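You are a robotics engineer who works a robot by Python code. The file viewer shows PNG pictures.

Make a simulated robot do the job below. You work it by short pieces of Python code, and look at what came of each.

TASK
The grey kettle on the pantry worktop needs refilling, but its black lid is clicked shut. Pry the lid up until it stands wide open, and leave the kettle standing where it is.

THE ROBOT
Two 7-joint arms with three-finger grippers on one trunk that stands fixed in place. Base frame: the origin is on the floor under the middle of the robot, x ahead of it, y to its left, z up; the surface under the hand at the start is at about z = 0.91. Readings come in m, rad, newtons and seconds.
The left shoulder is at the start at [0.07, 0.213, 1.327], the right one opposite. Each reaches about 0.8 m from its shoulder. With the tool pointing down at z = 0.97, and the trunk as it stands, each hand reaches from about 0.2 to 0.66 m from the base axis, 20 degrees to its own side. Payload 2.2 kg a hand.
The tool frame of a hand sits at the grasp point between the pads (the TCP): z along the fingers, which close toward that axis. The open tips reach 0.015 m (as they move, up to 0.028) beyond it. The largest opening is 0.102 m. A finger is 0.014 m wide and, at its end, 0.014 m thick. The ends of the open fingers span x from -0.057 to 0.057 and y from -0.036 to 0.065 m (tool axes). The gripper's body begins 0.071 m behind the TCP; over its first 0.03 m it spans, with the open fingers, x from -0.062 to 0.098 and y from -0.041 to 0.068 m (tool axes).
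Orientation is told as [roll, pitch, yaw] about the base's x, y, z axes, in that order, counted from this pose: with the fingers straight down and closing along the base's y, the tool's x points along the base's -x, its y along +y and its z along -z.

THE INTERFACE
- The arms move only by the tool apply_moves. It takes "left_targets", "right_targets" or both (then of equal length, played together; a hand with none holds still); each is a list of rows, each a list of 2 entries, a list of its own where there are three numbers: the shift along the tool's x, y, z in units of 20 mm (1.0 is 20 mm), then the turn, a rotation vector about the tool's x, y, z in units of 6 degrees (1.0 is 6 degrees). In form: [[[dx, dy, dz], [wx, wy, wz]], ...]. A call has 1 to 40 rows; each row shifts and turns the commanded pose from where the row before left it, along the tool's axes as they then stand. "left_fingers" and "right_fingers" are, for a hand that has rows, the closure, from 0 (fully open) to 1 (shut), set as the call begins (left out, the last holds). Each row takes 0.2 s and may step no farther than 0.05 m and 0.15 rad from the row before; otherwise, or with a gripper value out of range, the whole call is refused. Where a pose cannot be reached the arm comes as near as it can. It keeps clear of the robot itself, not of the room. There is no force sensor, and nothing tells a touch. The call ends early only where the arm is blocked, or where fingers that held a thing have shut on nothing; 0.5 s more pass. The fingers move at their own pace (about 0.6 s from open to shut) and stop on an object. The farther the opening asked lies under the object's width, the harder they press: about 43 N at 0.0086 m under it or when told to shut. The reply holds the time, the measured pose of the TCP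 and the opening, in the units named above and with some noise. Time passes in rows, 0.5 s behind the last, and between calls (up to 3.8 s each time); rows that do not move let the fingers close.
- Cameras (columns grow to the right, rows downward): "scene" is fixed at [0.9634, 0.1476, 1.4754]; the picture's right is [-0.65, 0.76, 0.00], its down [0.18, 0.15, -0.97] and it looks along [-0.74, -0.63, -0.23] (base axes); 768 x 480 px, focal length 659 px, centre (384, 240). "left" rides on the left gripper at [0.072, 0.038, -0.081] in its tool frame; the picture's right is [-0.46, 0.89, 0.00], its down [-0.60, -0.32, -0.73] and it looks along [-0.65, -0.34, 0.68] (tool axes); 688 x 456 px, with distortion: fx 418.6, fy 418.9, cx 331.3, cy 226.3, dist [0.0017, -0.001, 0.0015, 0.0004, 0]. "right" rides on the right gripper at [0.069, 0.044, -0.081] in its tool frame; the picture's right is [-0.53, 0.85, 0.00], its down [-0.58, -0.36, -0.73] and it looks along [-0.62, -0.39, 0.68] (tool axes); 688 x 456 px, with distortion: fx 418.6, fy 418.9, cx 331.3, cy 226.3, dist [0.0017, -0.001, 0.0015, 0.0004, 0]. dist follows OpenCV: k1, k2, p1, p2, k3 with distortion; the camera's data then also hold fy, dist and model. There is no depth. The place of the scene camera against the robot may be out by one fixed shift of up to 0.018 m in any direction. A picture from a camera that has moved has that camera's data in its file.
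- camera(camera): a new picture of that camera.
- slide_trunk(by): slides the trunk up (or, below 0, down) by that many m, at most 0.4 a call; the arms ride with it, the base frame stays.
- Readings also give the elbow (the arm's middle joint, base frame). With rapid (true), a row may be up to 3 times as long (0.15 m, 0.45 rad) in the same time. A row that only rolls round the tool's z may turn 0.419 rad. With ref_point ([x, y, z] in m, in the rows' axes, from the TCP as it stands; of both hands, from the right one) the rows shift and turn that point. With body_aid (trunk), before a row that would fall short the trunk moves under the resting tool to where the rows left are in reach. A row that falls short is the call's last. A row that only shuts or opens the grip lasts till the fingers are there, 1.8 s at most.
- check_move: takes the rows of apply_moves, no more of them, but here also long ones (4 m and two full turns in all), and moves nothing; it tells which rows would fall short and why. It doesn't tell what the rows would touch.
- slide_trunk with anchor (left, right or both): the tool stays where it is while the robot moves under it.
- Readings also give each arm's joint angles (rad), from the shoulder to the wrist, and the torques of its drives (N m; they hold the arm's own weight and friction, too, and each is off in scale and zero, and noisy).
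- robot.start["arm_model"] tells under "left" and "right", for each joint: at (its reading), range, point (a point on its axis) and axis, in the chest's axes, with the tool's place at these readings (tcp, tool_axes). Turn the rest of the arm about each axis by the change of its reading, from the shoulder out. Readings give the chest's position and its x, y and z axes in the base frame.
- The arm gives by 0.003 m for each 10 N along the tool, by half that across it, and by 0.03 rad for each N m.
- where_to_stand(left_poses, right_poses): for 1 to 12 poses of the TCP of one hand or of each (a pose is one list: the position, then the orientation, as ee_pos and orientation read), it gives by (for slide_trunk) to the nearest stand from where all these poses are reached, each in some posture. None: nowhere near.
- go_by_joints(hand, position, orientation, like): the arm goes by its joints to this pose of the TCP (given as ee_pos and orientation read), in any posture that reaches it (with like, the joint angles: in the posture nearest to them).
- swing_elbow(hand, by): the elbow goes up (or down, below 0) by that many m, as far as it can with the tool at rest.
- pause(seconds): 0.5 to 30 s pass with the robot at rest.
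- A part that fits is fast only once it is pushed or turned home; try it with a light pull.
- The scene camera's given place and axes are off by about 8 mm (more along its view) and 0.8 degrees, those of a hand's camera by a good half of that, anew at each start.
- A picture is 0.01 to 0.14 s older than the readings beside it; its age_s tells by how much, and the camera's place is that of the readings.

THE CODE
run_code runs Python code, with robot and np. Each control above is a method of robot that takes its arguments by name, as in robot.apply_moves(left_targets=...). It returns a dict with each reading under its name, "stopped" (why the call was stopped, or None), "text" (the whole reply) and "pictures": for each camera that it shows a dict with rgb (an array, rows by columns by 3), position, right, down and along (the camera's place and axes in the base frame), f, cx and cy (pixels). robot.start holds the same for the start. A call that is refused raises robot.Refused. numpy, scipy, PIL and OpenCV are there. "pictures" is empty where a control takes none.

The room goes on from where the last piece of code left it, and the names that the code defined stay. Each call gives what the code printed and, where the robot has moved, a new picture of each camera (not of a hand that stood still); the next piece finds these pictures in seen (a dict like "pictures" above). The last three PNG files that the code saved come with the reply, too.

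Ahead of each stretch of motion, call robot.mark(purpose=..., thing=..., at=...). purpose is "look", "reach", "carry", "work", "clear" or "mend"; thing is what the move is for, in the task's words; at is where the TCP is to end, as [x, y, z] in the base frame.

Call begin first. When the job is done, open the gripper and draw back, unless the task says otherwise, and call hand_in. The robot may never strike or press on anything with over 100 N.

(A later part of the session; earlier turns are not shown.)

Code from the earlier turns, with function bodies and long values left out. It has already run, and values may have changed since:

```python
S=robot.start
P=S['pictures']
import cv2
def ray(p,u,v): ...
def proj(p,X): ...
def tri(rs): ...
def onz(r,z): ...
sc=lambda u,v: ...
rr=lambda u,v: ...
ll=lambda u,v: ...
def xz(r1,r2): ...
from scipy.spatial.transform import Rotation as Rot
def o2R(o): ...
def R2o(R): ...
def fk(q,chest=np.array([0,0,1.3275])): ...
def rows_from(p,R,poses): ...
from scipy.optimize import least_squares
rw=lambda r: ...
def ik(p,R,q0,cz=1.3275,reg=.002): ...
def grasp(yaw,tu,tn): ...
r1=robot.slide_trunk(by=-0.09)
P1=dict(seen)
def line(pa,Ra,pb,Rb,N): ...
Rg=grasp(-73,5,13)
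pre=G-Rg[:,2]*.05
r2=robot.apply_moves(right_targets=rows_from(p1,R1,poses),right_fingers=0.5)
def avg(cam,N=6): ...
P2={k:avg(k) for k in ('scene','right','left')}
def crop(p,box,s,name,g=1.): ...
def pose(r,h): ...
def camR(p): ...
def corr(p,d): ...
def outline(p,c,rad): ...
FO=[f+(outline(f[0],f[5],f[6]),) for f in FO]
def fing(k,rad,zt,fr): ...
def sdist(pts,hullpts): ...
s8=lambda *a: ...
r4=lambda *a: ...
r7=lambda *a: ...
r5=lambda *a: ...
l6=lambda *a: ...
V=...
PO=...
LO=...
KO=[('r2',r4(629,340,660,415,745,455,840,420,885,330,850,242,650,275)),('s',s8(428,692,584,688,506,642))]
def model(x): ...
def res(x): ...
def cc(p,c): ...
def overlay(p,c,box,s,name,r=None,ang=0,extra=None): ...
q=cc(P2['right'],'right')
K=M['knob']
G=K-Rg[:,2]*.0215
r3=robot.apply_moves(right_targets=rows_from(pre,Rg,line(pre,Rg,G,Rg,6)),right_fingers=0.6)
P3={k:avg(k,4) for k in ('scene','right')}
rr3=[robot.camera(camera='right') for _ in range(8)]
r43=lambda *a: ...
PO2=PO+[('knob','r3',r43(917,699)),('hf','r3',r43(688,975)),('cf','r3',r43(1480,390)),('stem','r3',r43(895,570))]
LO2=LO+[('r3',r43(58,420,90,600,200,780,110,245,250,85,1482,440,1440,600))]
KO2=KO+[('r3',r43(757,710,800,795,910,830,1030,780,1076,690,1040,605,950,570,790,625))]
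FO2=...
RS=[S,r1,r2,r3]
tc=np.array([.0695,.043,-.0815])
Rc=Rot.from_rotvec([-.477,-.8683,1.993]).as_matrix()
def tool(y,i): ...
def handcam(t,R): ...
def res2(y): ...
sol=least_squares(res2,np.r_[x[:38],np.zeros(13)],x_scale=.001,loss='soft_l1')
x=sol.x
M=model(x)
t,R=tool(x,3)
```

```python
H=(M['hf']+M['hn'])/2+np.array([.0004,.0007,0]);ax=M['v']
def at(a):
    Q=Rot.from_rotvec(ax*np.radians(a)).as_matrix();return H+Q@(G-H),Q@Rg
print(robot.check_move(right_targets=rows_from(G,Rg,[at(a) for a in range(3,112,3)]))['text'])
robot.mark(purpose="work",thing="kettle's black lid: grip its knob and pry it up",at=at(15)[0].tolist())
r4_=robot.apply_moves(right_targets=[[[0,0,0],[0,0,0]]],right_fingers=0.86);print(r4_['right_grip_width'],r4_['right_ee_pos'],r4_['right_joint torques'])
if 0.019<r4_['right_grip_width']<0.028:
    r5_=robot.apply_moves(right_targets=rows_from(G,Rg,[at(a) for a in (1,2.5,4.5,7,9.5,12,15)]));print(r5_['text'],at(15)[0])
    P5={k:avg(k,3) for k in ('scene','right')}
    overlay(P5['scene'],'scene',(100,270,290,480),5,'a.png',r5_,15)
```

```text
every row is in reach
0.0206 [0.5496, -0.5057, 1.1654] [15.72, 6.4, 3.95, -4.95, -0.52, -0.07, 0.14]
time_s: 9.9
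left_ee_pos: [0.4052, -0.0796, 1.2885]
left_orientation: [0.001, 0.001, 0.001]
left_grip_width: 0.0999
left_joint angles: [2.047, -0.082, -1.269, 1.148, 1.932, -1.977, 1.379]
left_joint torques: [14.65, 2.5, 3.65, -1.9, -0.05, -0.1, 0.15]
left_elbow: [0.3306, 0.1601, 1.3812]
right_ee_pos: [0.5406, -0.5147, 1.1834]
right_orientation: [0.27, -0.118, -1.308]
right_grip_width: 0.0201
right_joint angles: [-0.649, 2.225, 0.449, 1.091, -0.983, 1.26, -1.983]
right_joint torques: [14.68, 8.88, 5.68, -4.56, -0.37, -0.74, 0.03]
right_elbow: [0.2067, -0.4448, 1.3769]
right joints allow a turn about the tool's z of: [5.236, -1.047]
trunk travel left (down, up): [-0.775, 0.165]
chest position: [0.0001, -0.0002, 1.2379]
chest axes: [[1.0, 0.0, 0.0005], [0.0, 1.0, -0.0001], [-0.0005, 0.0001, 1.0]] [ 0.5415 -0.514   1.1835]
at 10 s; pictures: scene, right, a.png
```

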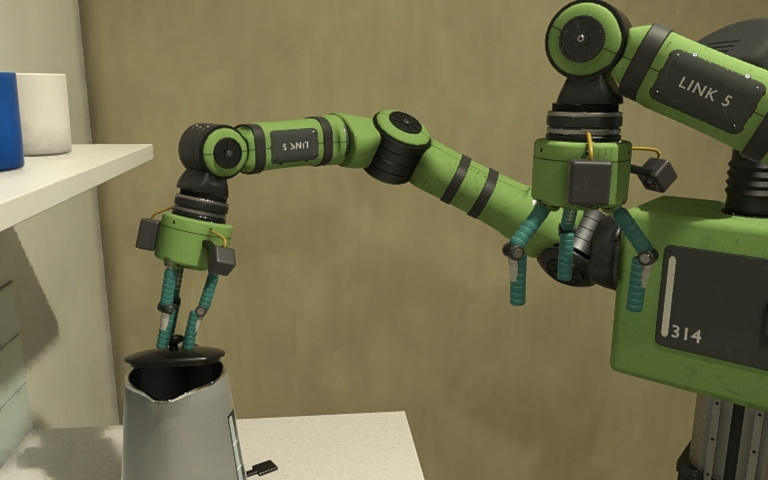

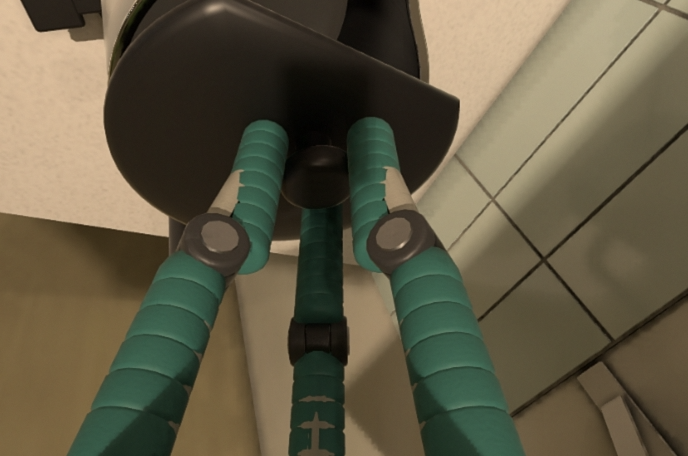

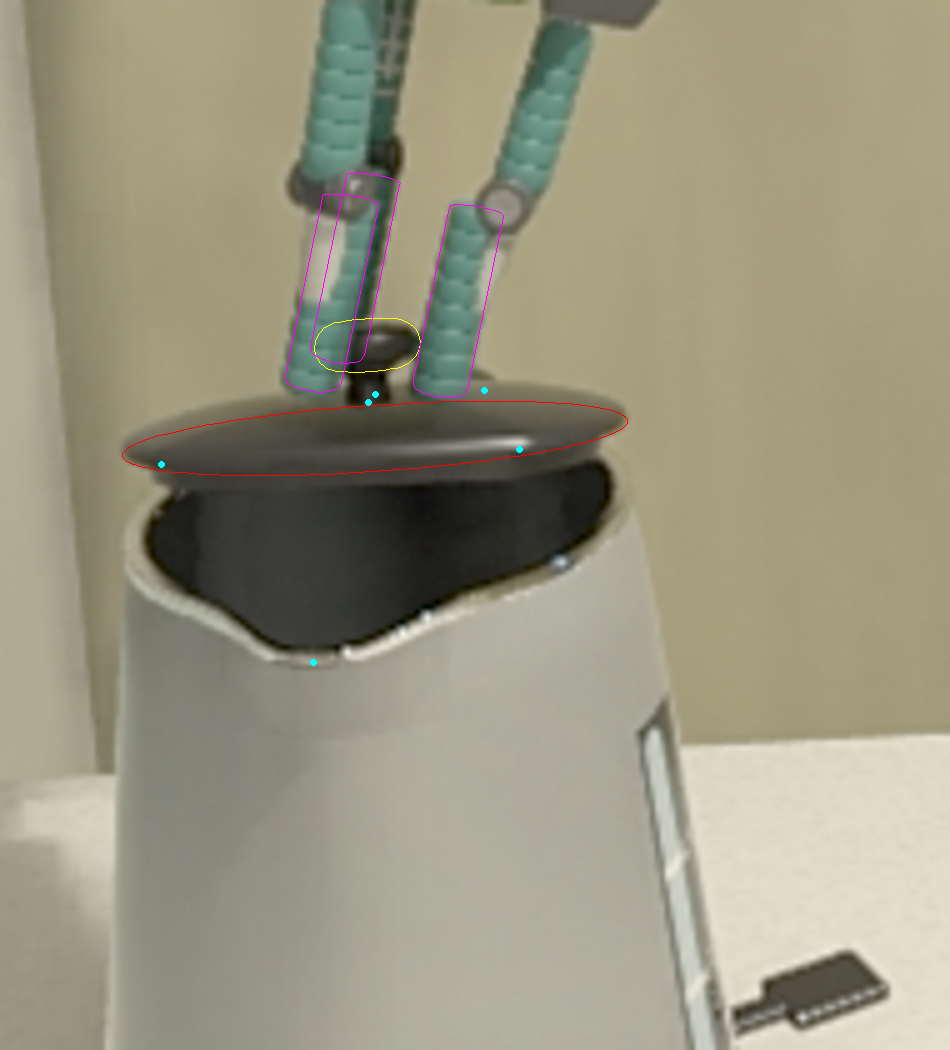

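```python
def sweep(a,b,N):
    t=np.linspace(0,1,N+1)[1:];s=.5*t+.5*t*t*(3-2*t)
    robot.mark(purpose="work",thing="kettle's black lid: swing it wide open",at=at(b)[0].tolist())
    r=robot.apply_moves(right_targets=rows_from(*at(a),[at(a+(b-a)*k) for k in s]))
    print(r['stopped'],{k:v for k,v in r.items() if k.startswith('right')},at(b)[0],R2o(at(b)[1]));return r
def kshift(p):
    for nme,(a,b,c,d) in dict(spout=(140,392,190,412),gauge=(222,405,245,470),switch=(246,454,284,479)).items():
        g=lambda q:cv2.cvtColor(q['rgb'],cv2.COLOR_RGB2GRAY).astype(np.float32)
        Wm=np.array([[1,0,a],[0,1,b]],np.float32)
        try:
            e,Wm=cv2.findTransformECC(g(P5['scene'])[b:d,a:c].copy(),g(p),Wm,cv2.MOTION_TRANSLATION,(3,100,1e-5),None,1);print(nme,round(e,3),Wm[:,2]-[a,b])
        except Exception as ex: print(nme,'no match')
r6=sweep(15,70,16)
P6={k:avg(k,3) for k in ('scene','right')};kshift(P6['scene'])
overlay(P6['scene'],'scene',(100,240,310,480),4,'a.png',r6,70)
```

```text
None {'right_ee_pos': [0.4871, -0.566, 1.2093], 'right_orientation': [1.127, 0.345, -1.199], 'right_grip_width': 0.0201, 'right_joint angles': [-0.286, 1.518, 0.593, 1.134, -0.764, 1.194, -2.274], 'right_joint torques': [9.1, 15.23, 7.78, 0.52, 1.23, -0.83, 0.14], 'right_elbow': [0.0941, -0.5154, 1.229], "right joints allow a turn about the tool's z of": [5.236, -0.698]} [ 0.4886 -0.5667  1.2103] [ 1.1267  0.348  -1.2004]
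spout 0.994 [ 0.1938 -0.0853]
gauge 0.972 [ 0.0631 -0.0309]
switch 0.996 [-0.1586 -0.1792]
at 13 s; pictures: scene, right, a.png
```

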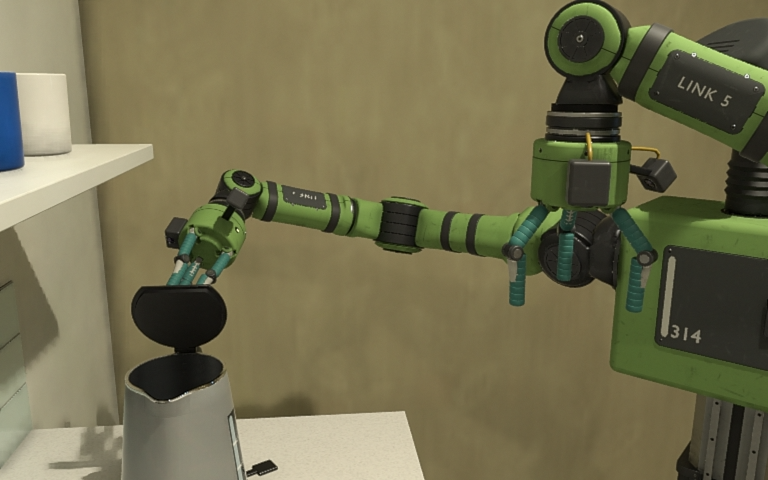

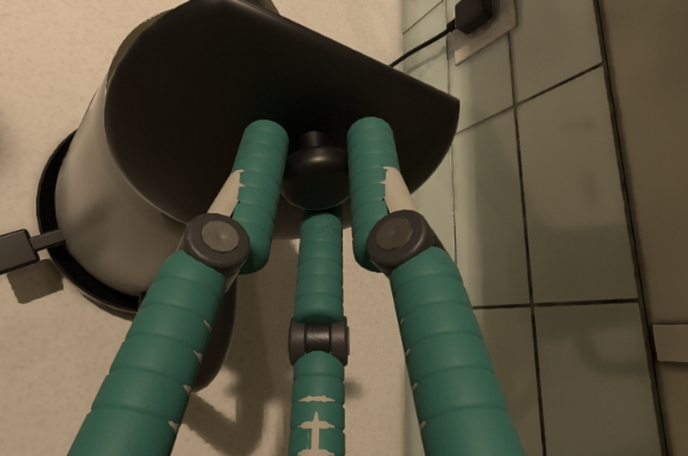

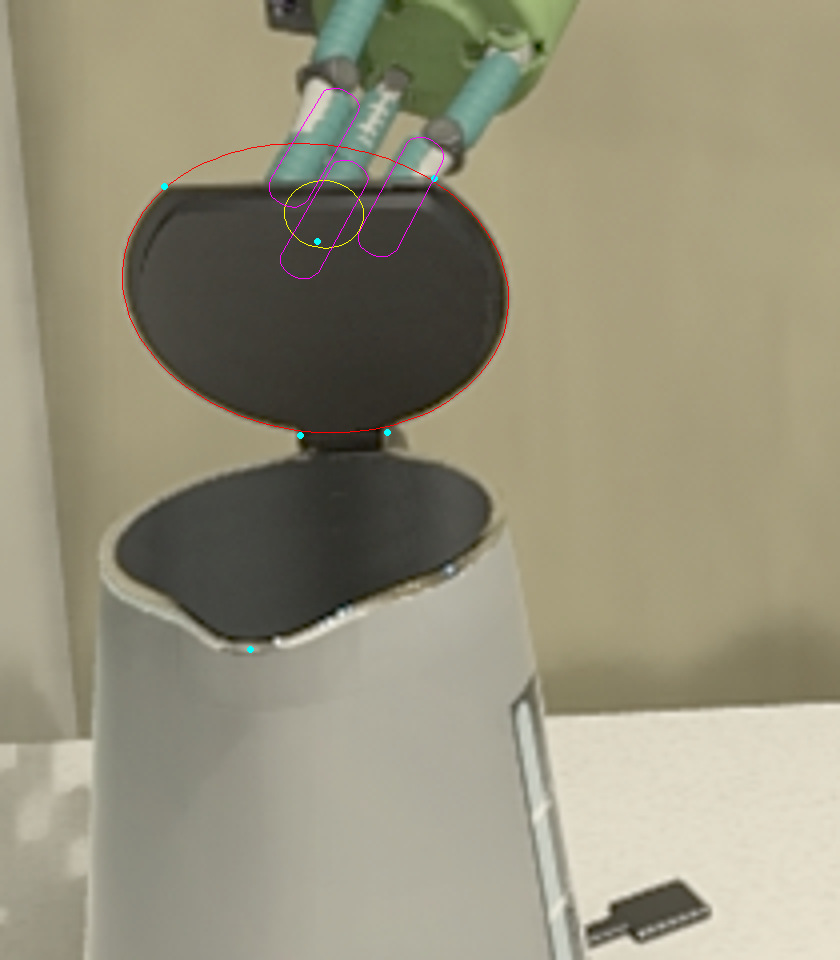

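```python
def kmove(p):
    out=[]
    for (a,b,c,d) in ((140,392,190,412),(246,454,284,479)):
        g=lambda q:cv2.cvtColor(q['rgb'],cv2.COLOR_RGB2GRAY).astype(np.float32)
        Wm=np.array([[1,0,a],[0,1,b]],np.float32)
        try:
            e,Wm=cv2.findTransformECC(g(P5['scene'])[b:d,a:c].copy(),g(p),Wm,cv2.MOTION_TRANSLATION,(3,100,1e-5),None,1);out.append(np.linalg.norm(Wm[:,2]-[a,b]) if e>.85 else 9)
        except Exception: out.append(9)
    return max(out)
ang=70
for b in (78,86,94):
    r7=sweep(ang,b,4);ang=b
    P7={k:avg(k,3) for k in ('scene','right')};kshift(P7['scene'])
    if r7['stopped'] or kmove(P7['scene'])>.7 or abs(r7['right_grip_width']-.0201)>.001:break
print(ang)
overlay(P7['scene'],'scene',(100,240,310,480),4,'a.png',r7,ang)
```

```text
None {'right_ee_pos': [0.4797, -0.5751, 1.2077], 'right_orientation': [1.27, 0.399, -1.149], 'right_grip_width': 0.0201, 'right_joint angles': [-0.253, 1.435, 0.595, 1.105, -0.686, 1.203, -2.344], 'right_joint torques': [8.47, 15.47, 7.5, 1.25, 1.29, -0.57, 0.15], 'right_elbow': [0.089, -0.5138, 1.2056], "right joints allow a turn about the tool's z of": [5.411, -0.698]} [ 0.4802 -0.575   1.2078] [ 1.2656  0.4008 -1.1495]
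spout 0.991 [ 0.2504 -0.0933]
gauge 0.99 [ 0.0822 -0.1057]
switch 0.996 [-0.1838 -0.1851]
None {'right_ee_pos': [0.4724, -0.5824, 1.2039], 'right_orientation': [1.403, 0.444, -1.094], 'right_grip_width': 0.0201, 'right_joint angles': [-0.206, 1.368, 0.571, 1.065, -0.599, 1.218, -2.41], 'right_joint torques': [7.54, 15.52, 6.72, 1.41, 1.31, -0.28, 0.21], 'right_elbow': [0.0861, -0.5138, 1.1904], "right joints allow a turn about the tool's z of": [5.585, -0.698]} [ 0.4722 -0.5829  1.2038] [ 1.4105  0.4464 -1.0899]
spout 0.983 [ 1.4987 -4.0483]
gauge 0.954 [ 0.6769 -1.5269]
switch 0.992 [ 0.0421 -0.7333]
86
at 16 s; pictures: scene, right, a.png
```

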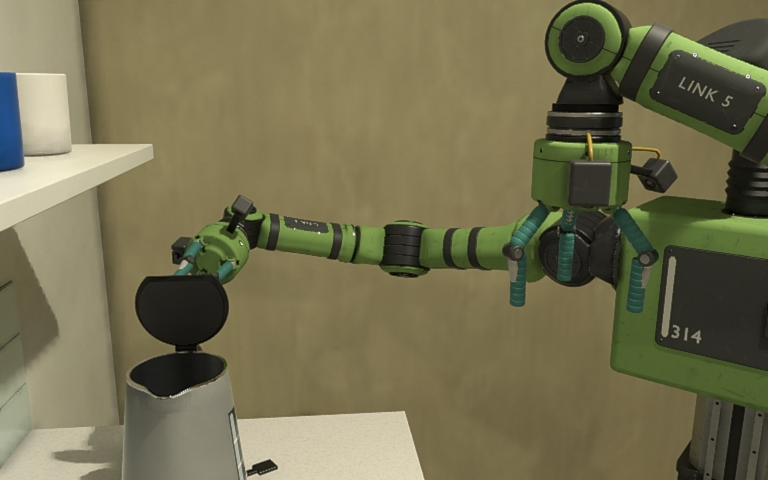

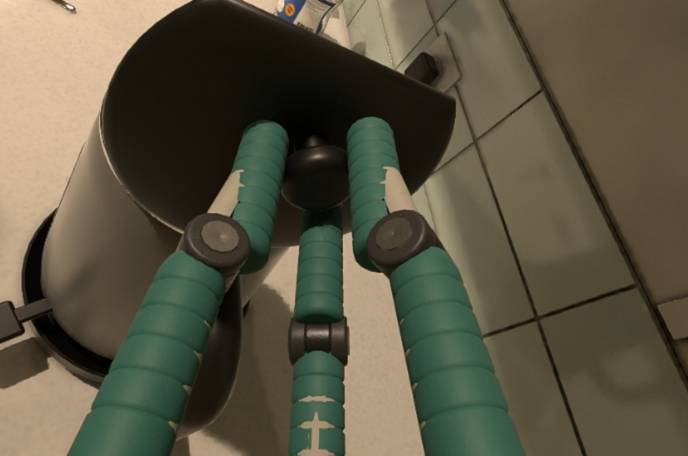

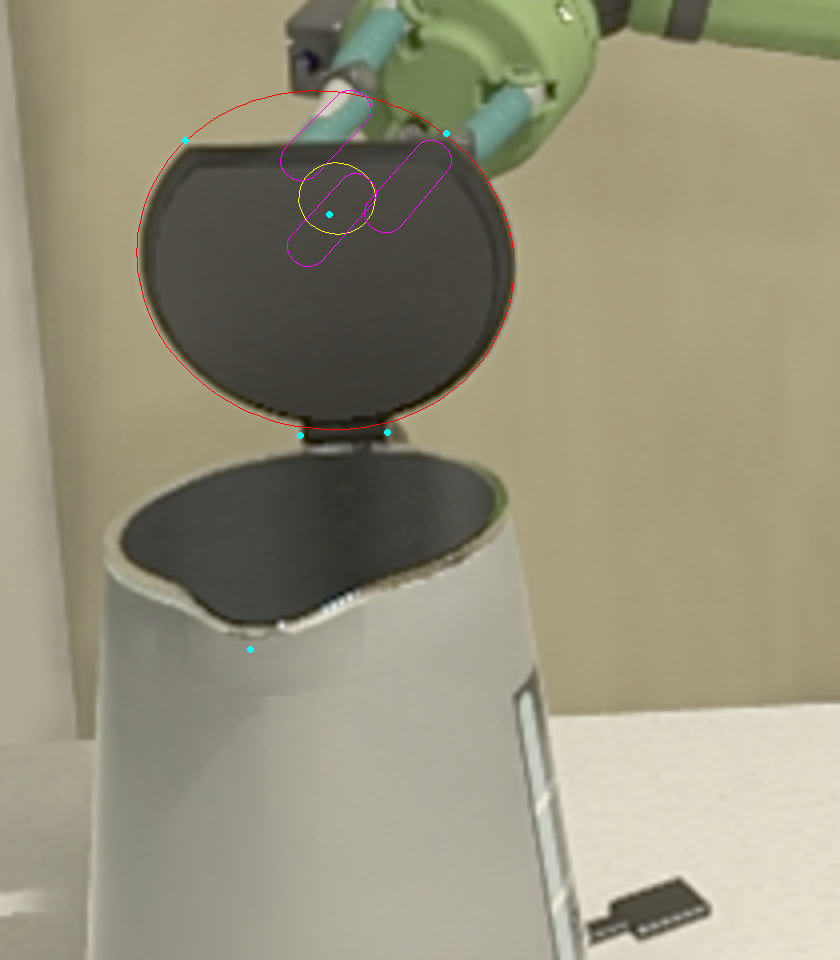

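```python
r8=sweep(86,81.3,3);ang=81.3
P8={k:avg(k,3) for k in ('scene','right')};kshift(P8['scene'])
pe,Re=at(ang)
for dvec in (-Re[:,2]*.03,-Re[:,2]*.02):
    path=[(pe+dvec,Re),(pe+dvec+np.array([-.07,.05,.09]),Re)]
    print(robot.check_move(right_targets=rows_from(pe,Re,path))['text'])
print(Re)
overlay(P8['scene'],'scene',(100,240,310,480),4,'a.png',r8,ang)
```

```text
None {'right_ee_pos': [0.4772, -0.5778, 1.205], 'right_orientation': [1.331, 0.425, -1.128], 'right_grip_width': 0.0201, 'right_joint angles': [-0.232, 1.401, 0.586, 1.093, -0.649, 1.204, -2.367], 'right_joint torques': [7.46, 16.23, 7.76, 1.32, 1.08, -0.51, 0.19], 'right_elbow': [0.0866, -0.5173, 1.1967], "right joints allow a turn about the tool's z of": [5.411, -0.698]} [ 0.4769 -0.5783  1.2064] [ 1.3247  0.4205 -1.1259]
spout 0.978 [ 1.4456 -0.303 ]
gauge 0.983 [ 0.7156 -0.2239]
switch 0.99 [ 0.1122 -0.5335]
every row is in reach
every row is in reach
[[-0.3928  0.3903  0.8327]
 [ 0.824  -0.2526  0.5072]
 [ 0.4083  0.8854 -0.2224]]
at 17 s; pictures: scene, right, a.png
```

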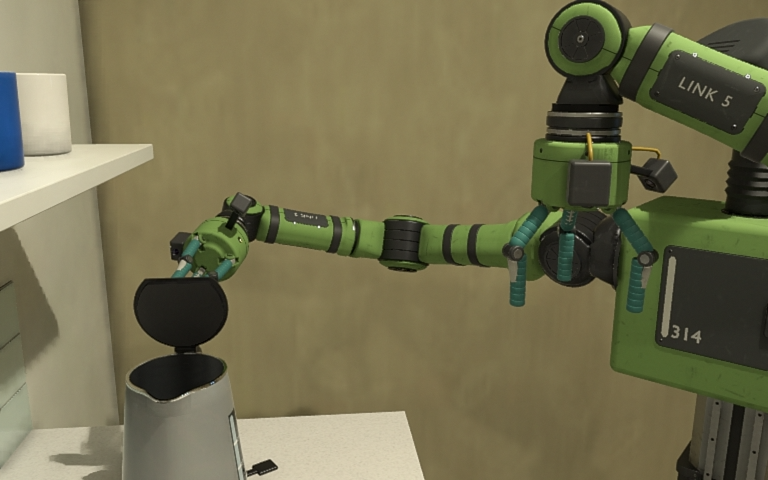

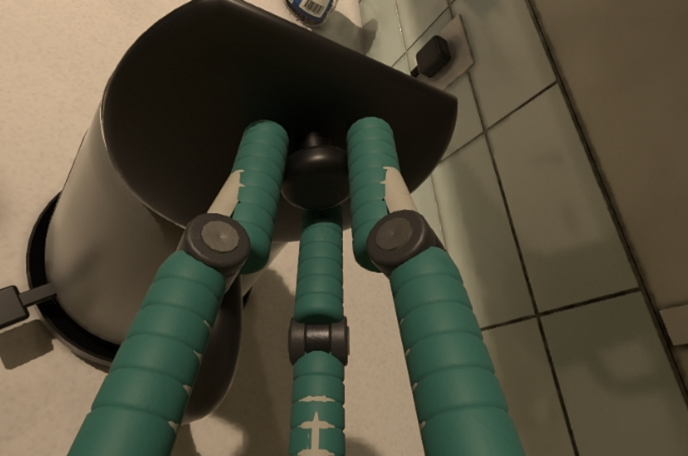

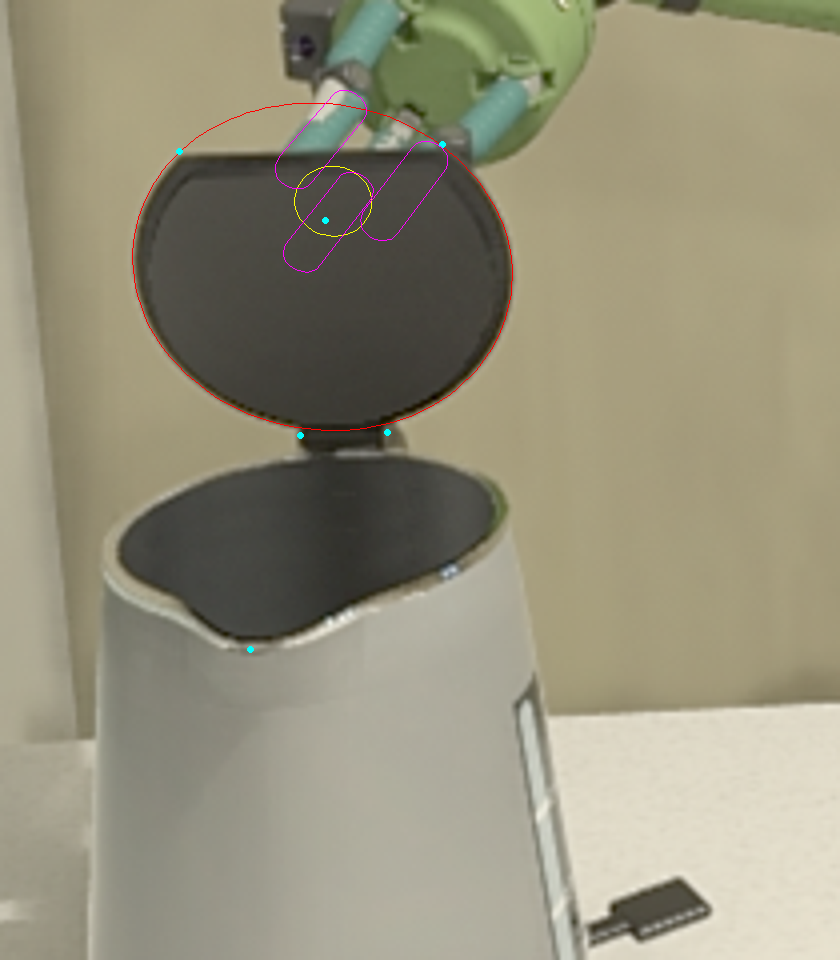

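```python
pb=pe-Re[:,2]*.03
robot.mark(purpose="clear",thing="kettle's black lid",at=pb.tolist())
r9=robot.apply_moves(right_targets=rows_from(pe,Re,[(pe-Re[:,2]*d,Re) for d in (.0005,.0015,.003,.007,.014,.023,.03)]),right_fingers=0.62);print(r9['text'])
P9={k:avg(k,3) for k in ('scene','right')};kshift(P9['scene'])
overlay(P9['scene'],'scene',(100,240,310,480),4,'a.png',r9,ang)
```

```text
time_s: 19.4
left_ee_pos: [0.4053, -0.0807, 1.2868]
left_orientation: [0.001, 0.001, 0.001]
left_grip_width: 0.0999
left_joint angles: [2.047, -0.082, -1.269, 1.148, 1.932, -1.977, 1.379]
left_joint torques: [14.19, 2.32, 4.3, -2.37, -0.02, -0.14, 0.05]
left_elbow: [0.3306, 0.1601, 1.3812]
right_ee_pos: [0.4516, -0.595, 1.2114]
right_orientation: [1.319, 0.423, -1.132]
right_grip_width: 0.0369
right_joint angles: [-0.257, 1.365, 0.735, 1.058, -0.752, 1.316, -2.328]
right_joint torques: [6.47, 15.66, 6.98, 2.26, 1.14, -0.45, 0.08]
right_elbow: [0.0806, -0.5142, 1.192]
right joints allow a turn about the tool's z of: [5.411, -0.698]
trunk travel left (down, up): [-0.775, 0.165]
chest position: [0.0003, -0.0004, 1.2368]
chest axes: [[1.0, 0.0, 0.0], [0.0, 1.0, 0.0], [0.0, 0.0, 1.0]]
spout 0.98 [ 1.3039 -0.234 ]
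gauge 0.965 [ 0.744  -0.1834]
switch 0.99 [ 0.0915 -0.577 ]
at 19 s; pictures: scene, right, a.png
```

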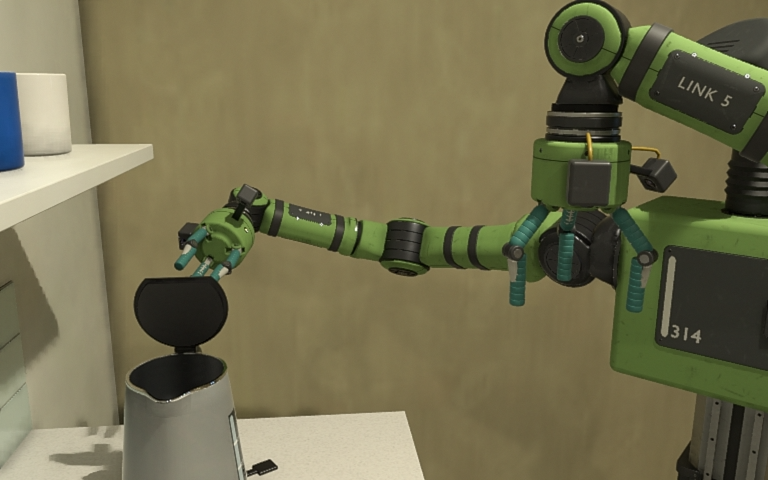

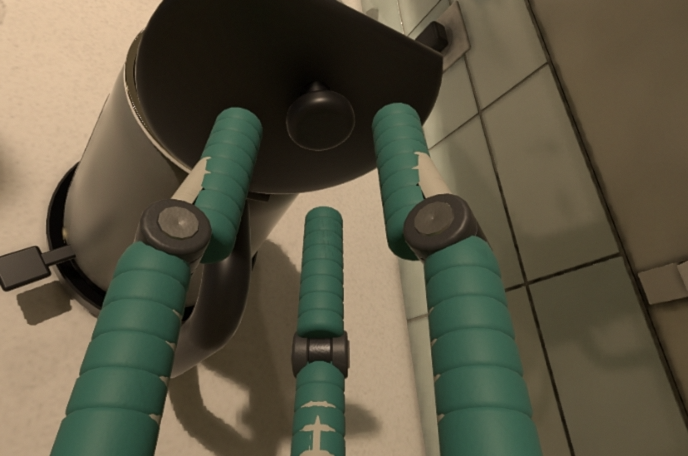

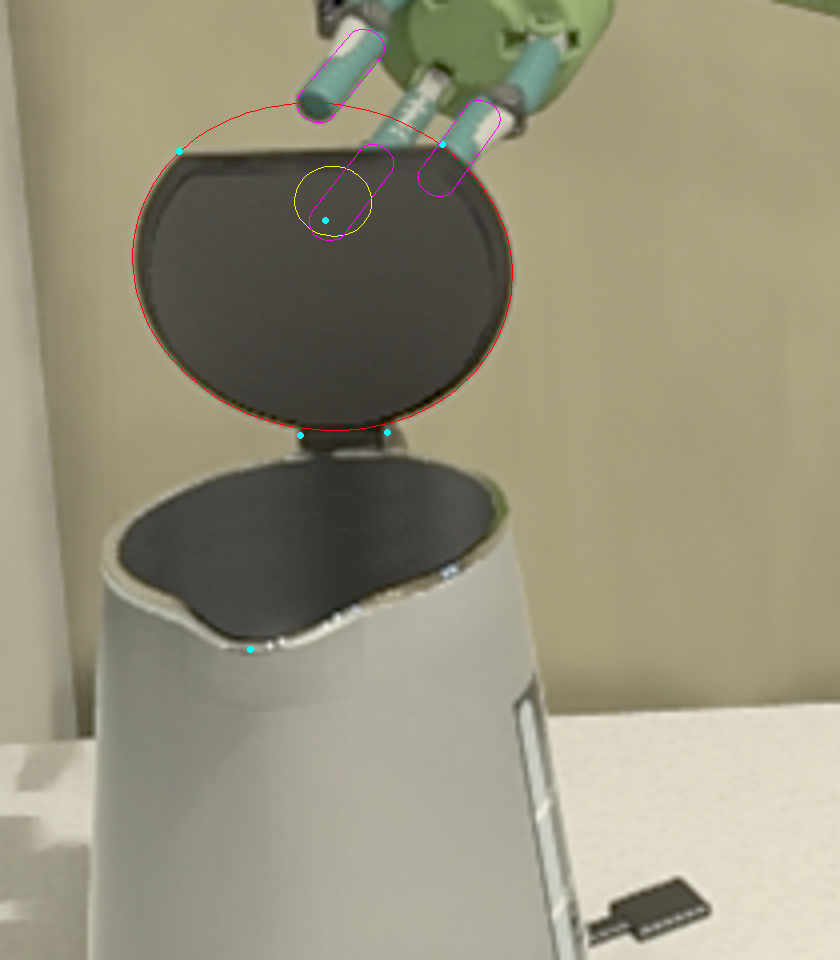

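```python
pf=pb-.04*M['u']-.09*M['v']+np.array([0,0,.08])
rows=rows_from(pb,Re,line(pb,Re,pf,Re,7))
c=robot.check_move(right_targets=rows);print(c['text'])
if 'every row' in c['text']:
    robot.mark(purpose="clear",thing="kettle",at=pf.tolist())
    r10=robot.apply_moves(right_targets=rows,right_fingers=0.0);print(r10['text'])
    P10={k:avg(k,3) for k in ('scene','right')};kshift(P10['scene'])
    overlay(P10['scene'],'scene',(100,240,310,480),4,'a.png',None,ang)
```

```text
every row is in reach
time_s: 21.2
left_ee_pos: [0.4052, -0.0807, 1.2868]
left_orientation: [0.001, 0.001, 0.001]
left_grip_width: 0.0999
left_joint angles: [2.049, -0.084, -1.269, 1.147, 1.932, -1.977, 1.379]
left_joint torques: [14.22, 2.7, 3.98, -1.98, -0.14, -0.04, 0.08]
left_elbow: [0.3306, 0.1601, 1.3812]
right_ee_pos: [0.3601, -0.559, 1.2928]
right_orientation: [1.318, 0.421, -1.134]
right_grip_width: 0.1
right_joint angles: [-0.374, 1.204, 1.347, 1.412, -1.035, 1.553, -1.894]
right_joint torques: [4.52, 14.76, 5.45, 3.03, 0.94, -0.97, 0.12]
right_elbow: [0.0486, -0.5035, 1.1585]
right joints allow a turn about the tool's z of: [5.061, -1.047]
trunk travel left (down, up): [-0.775, 0.165]
chest position: [0.0002, -0.0003, 1.2364]
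chest axes: [[1.0, 0.0, 0.0001], [0.0, 1.0, -0.0001], [-0.0001, 0.0001, 1.0]]
spout 0.98 [ 1.3033 -0.2382]
gauge 0.939 [ 0.7195 -0.0948]
switch 0.99 [ 0.0887 -0.5937]
at 21 s; pictures: scene, right, a.png
```

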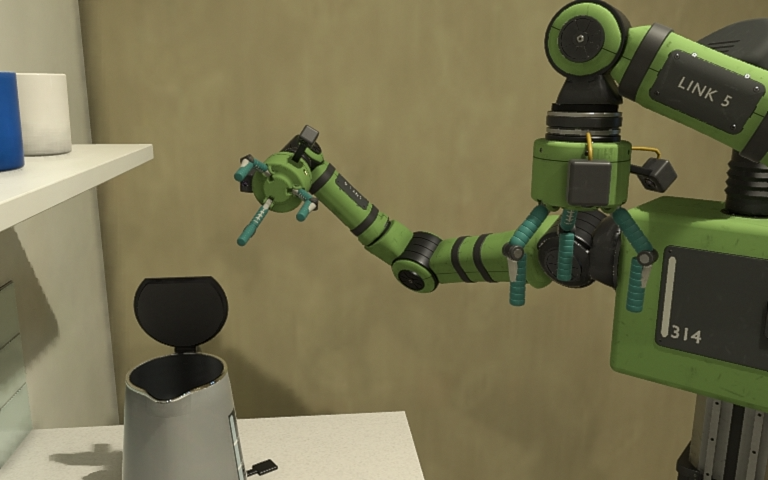

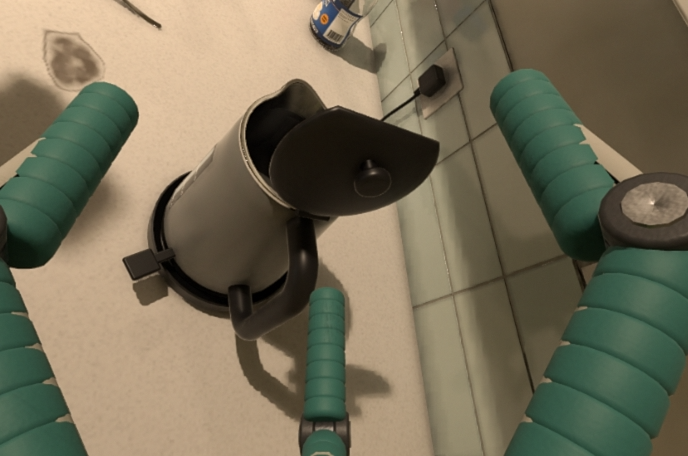

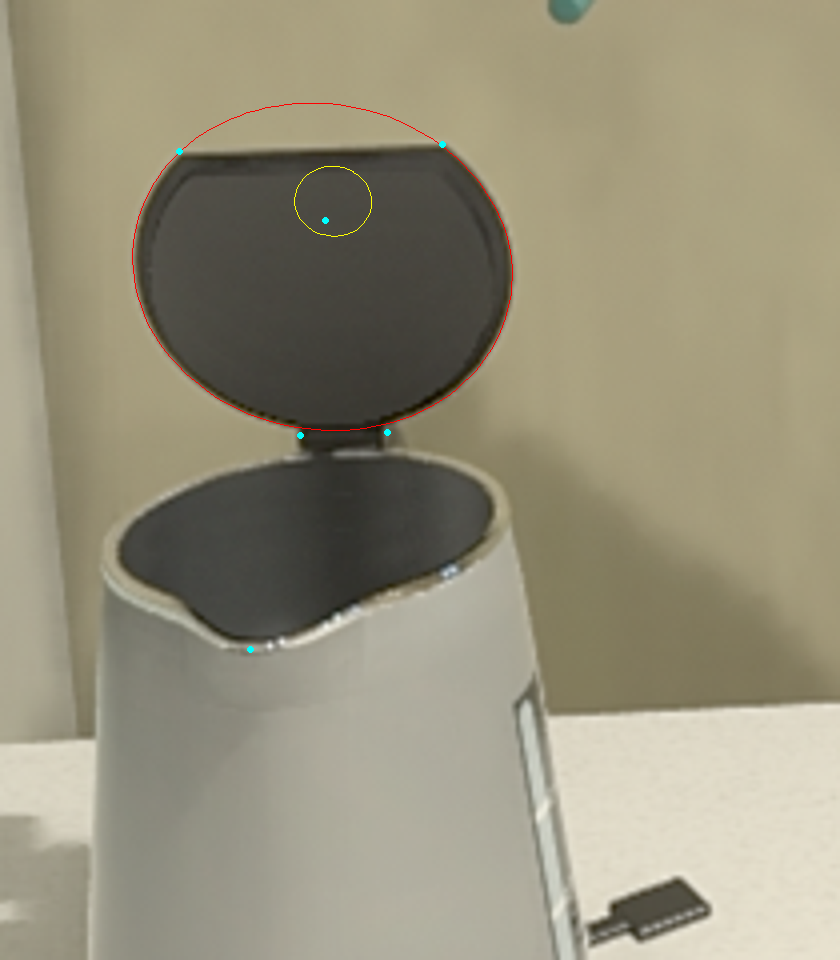

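Request:
hand_in()

```text
Handed in.
```

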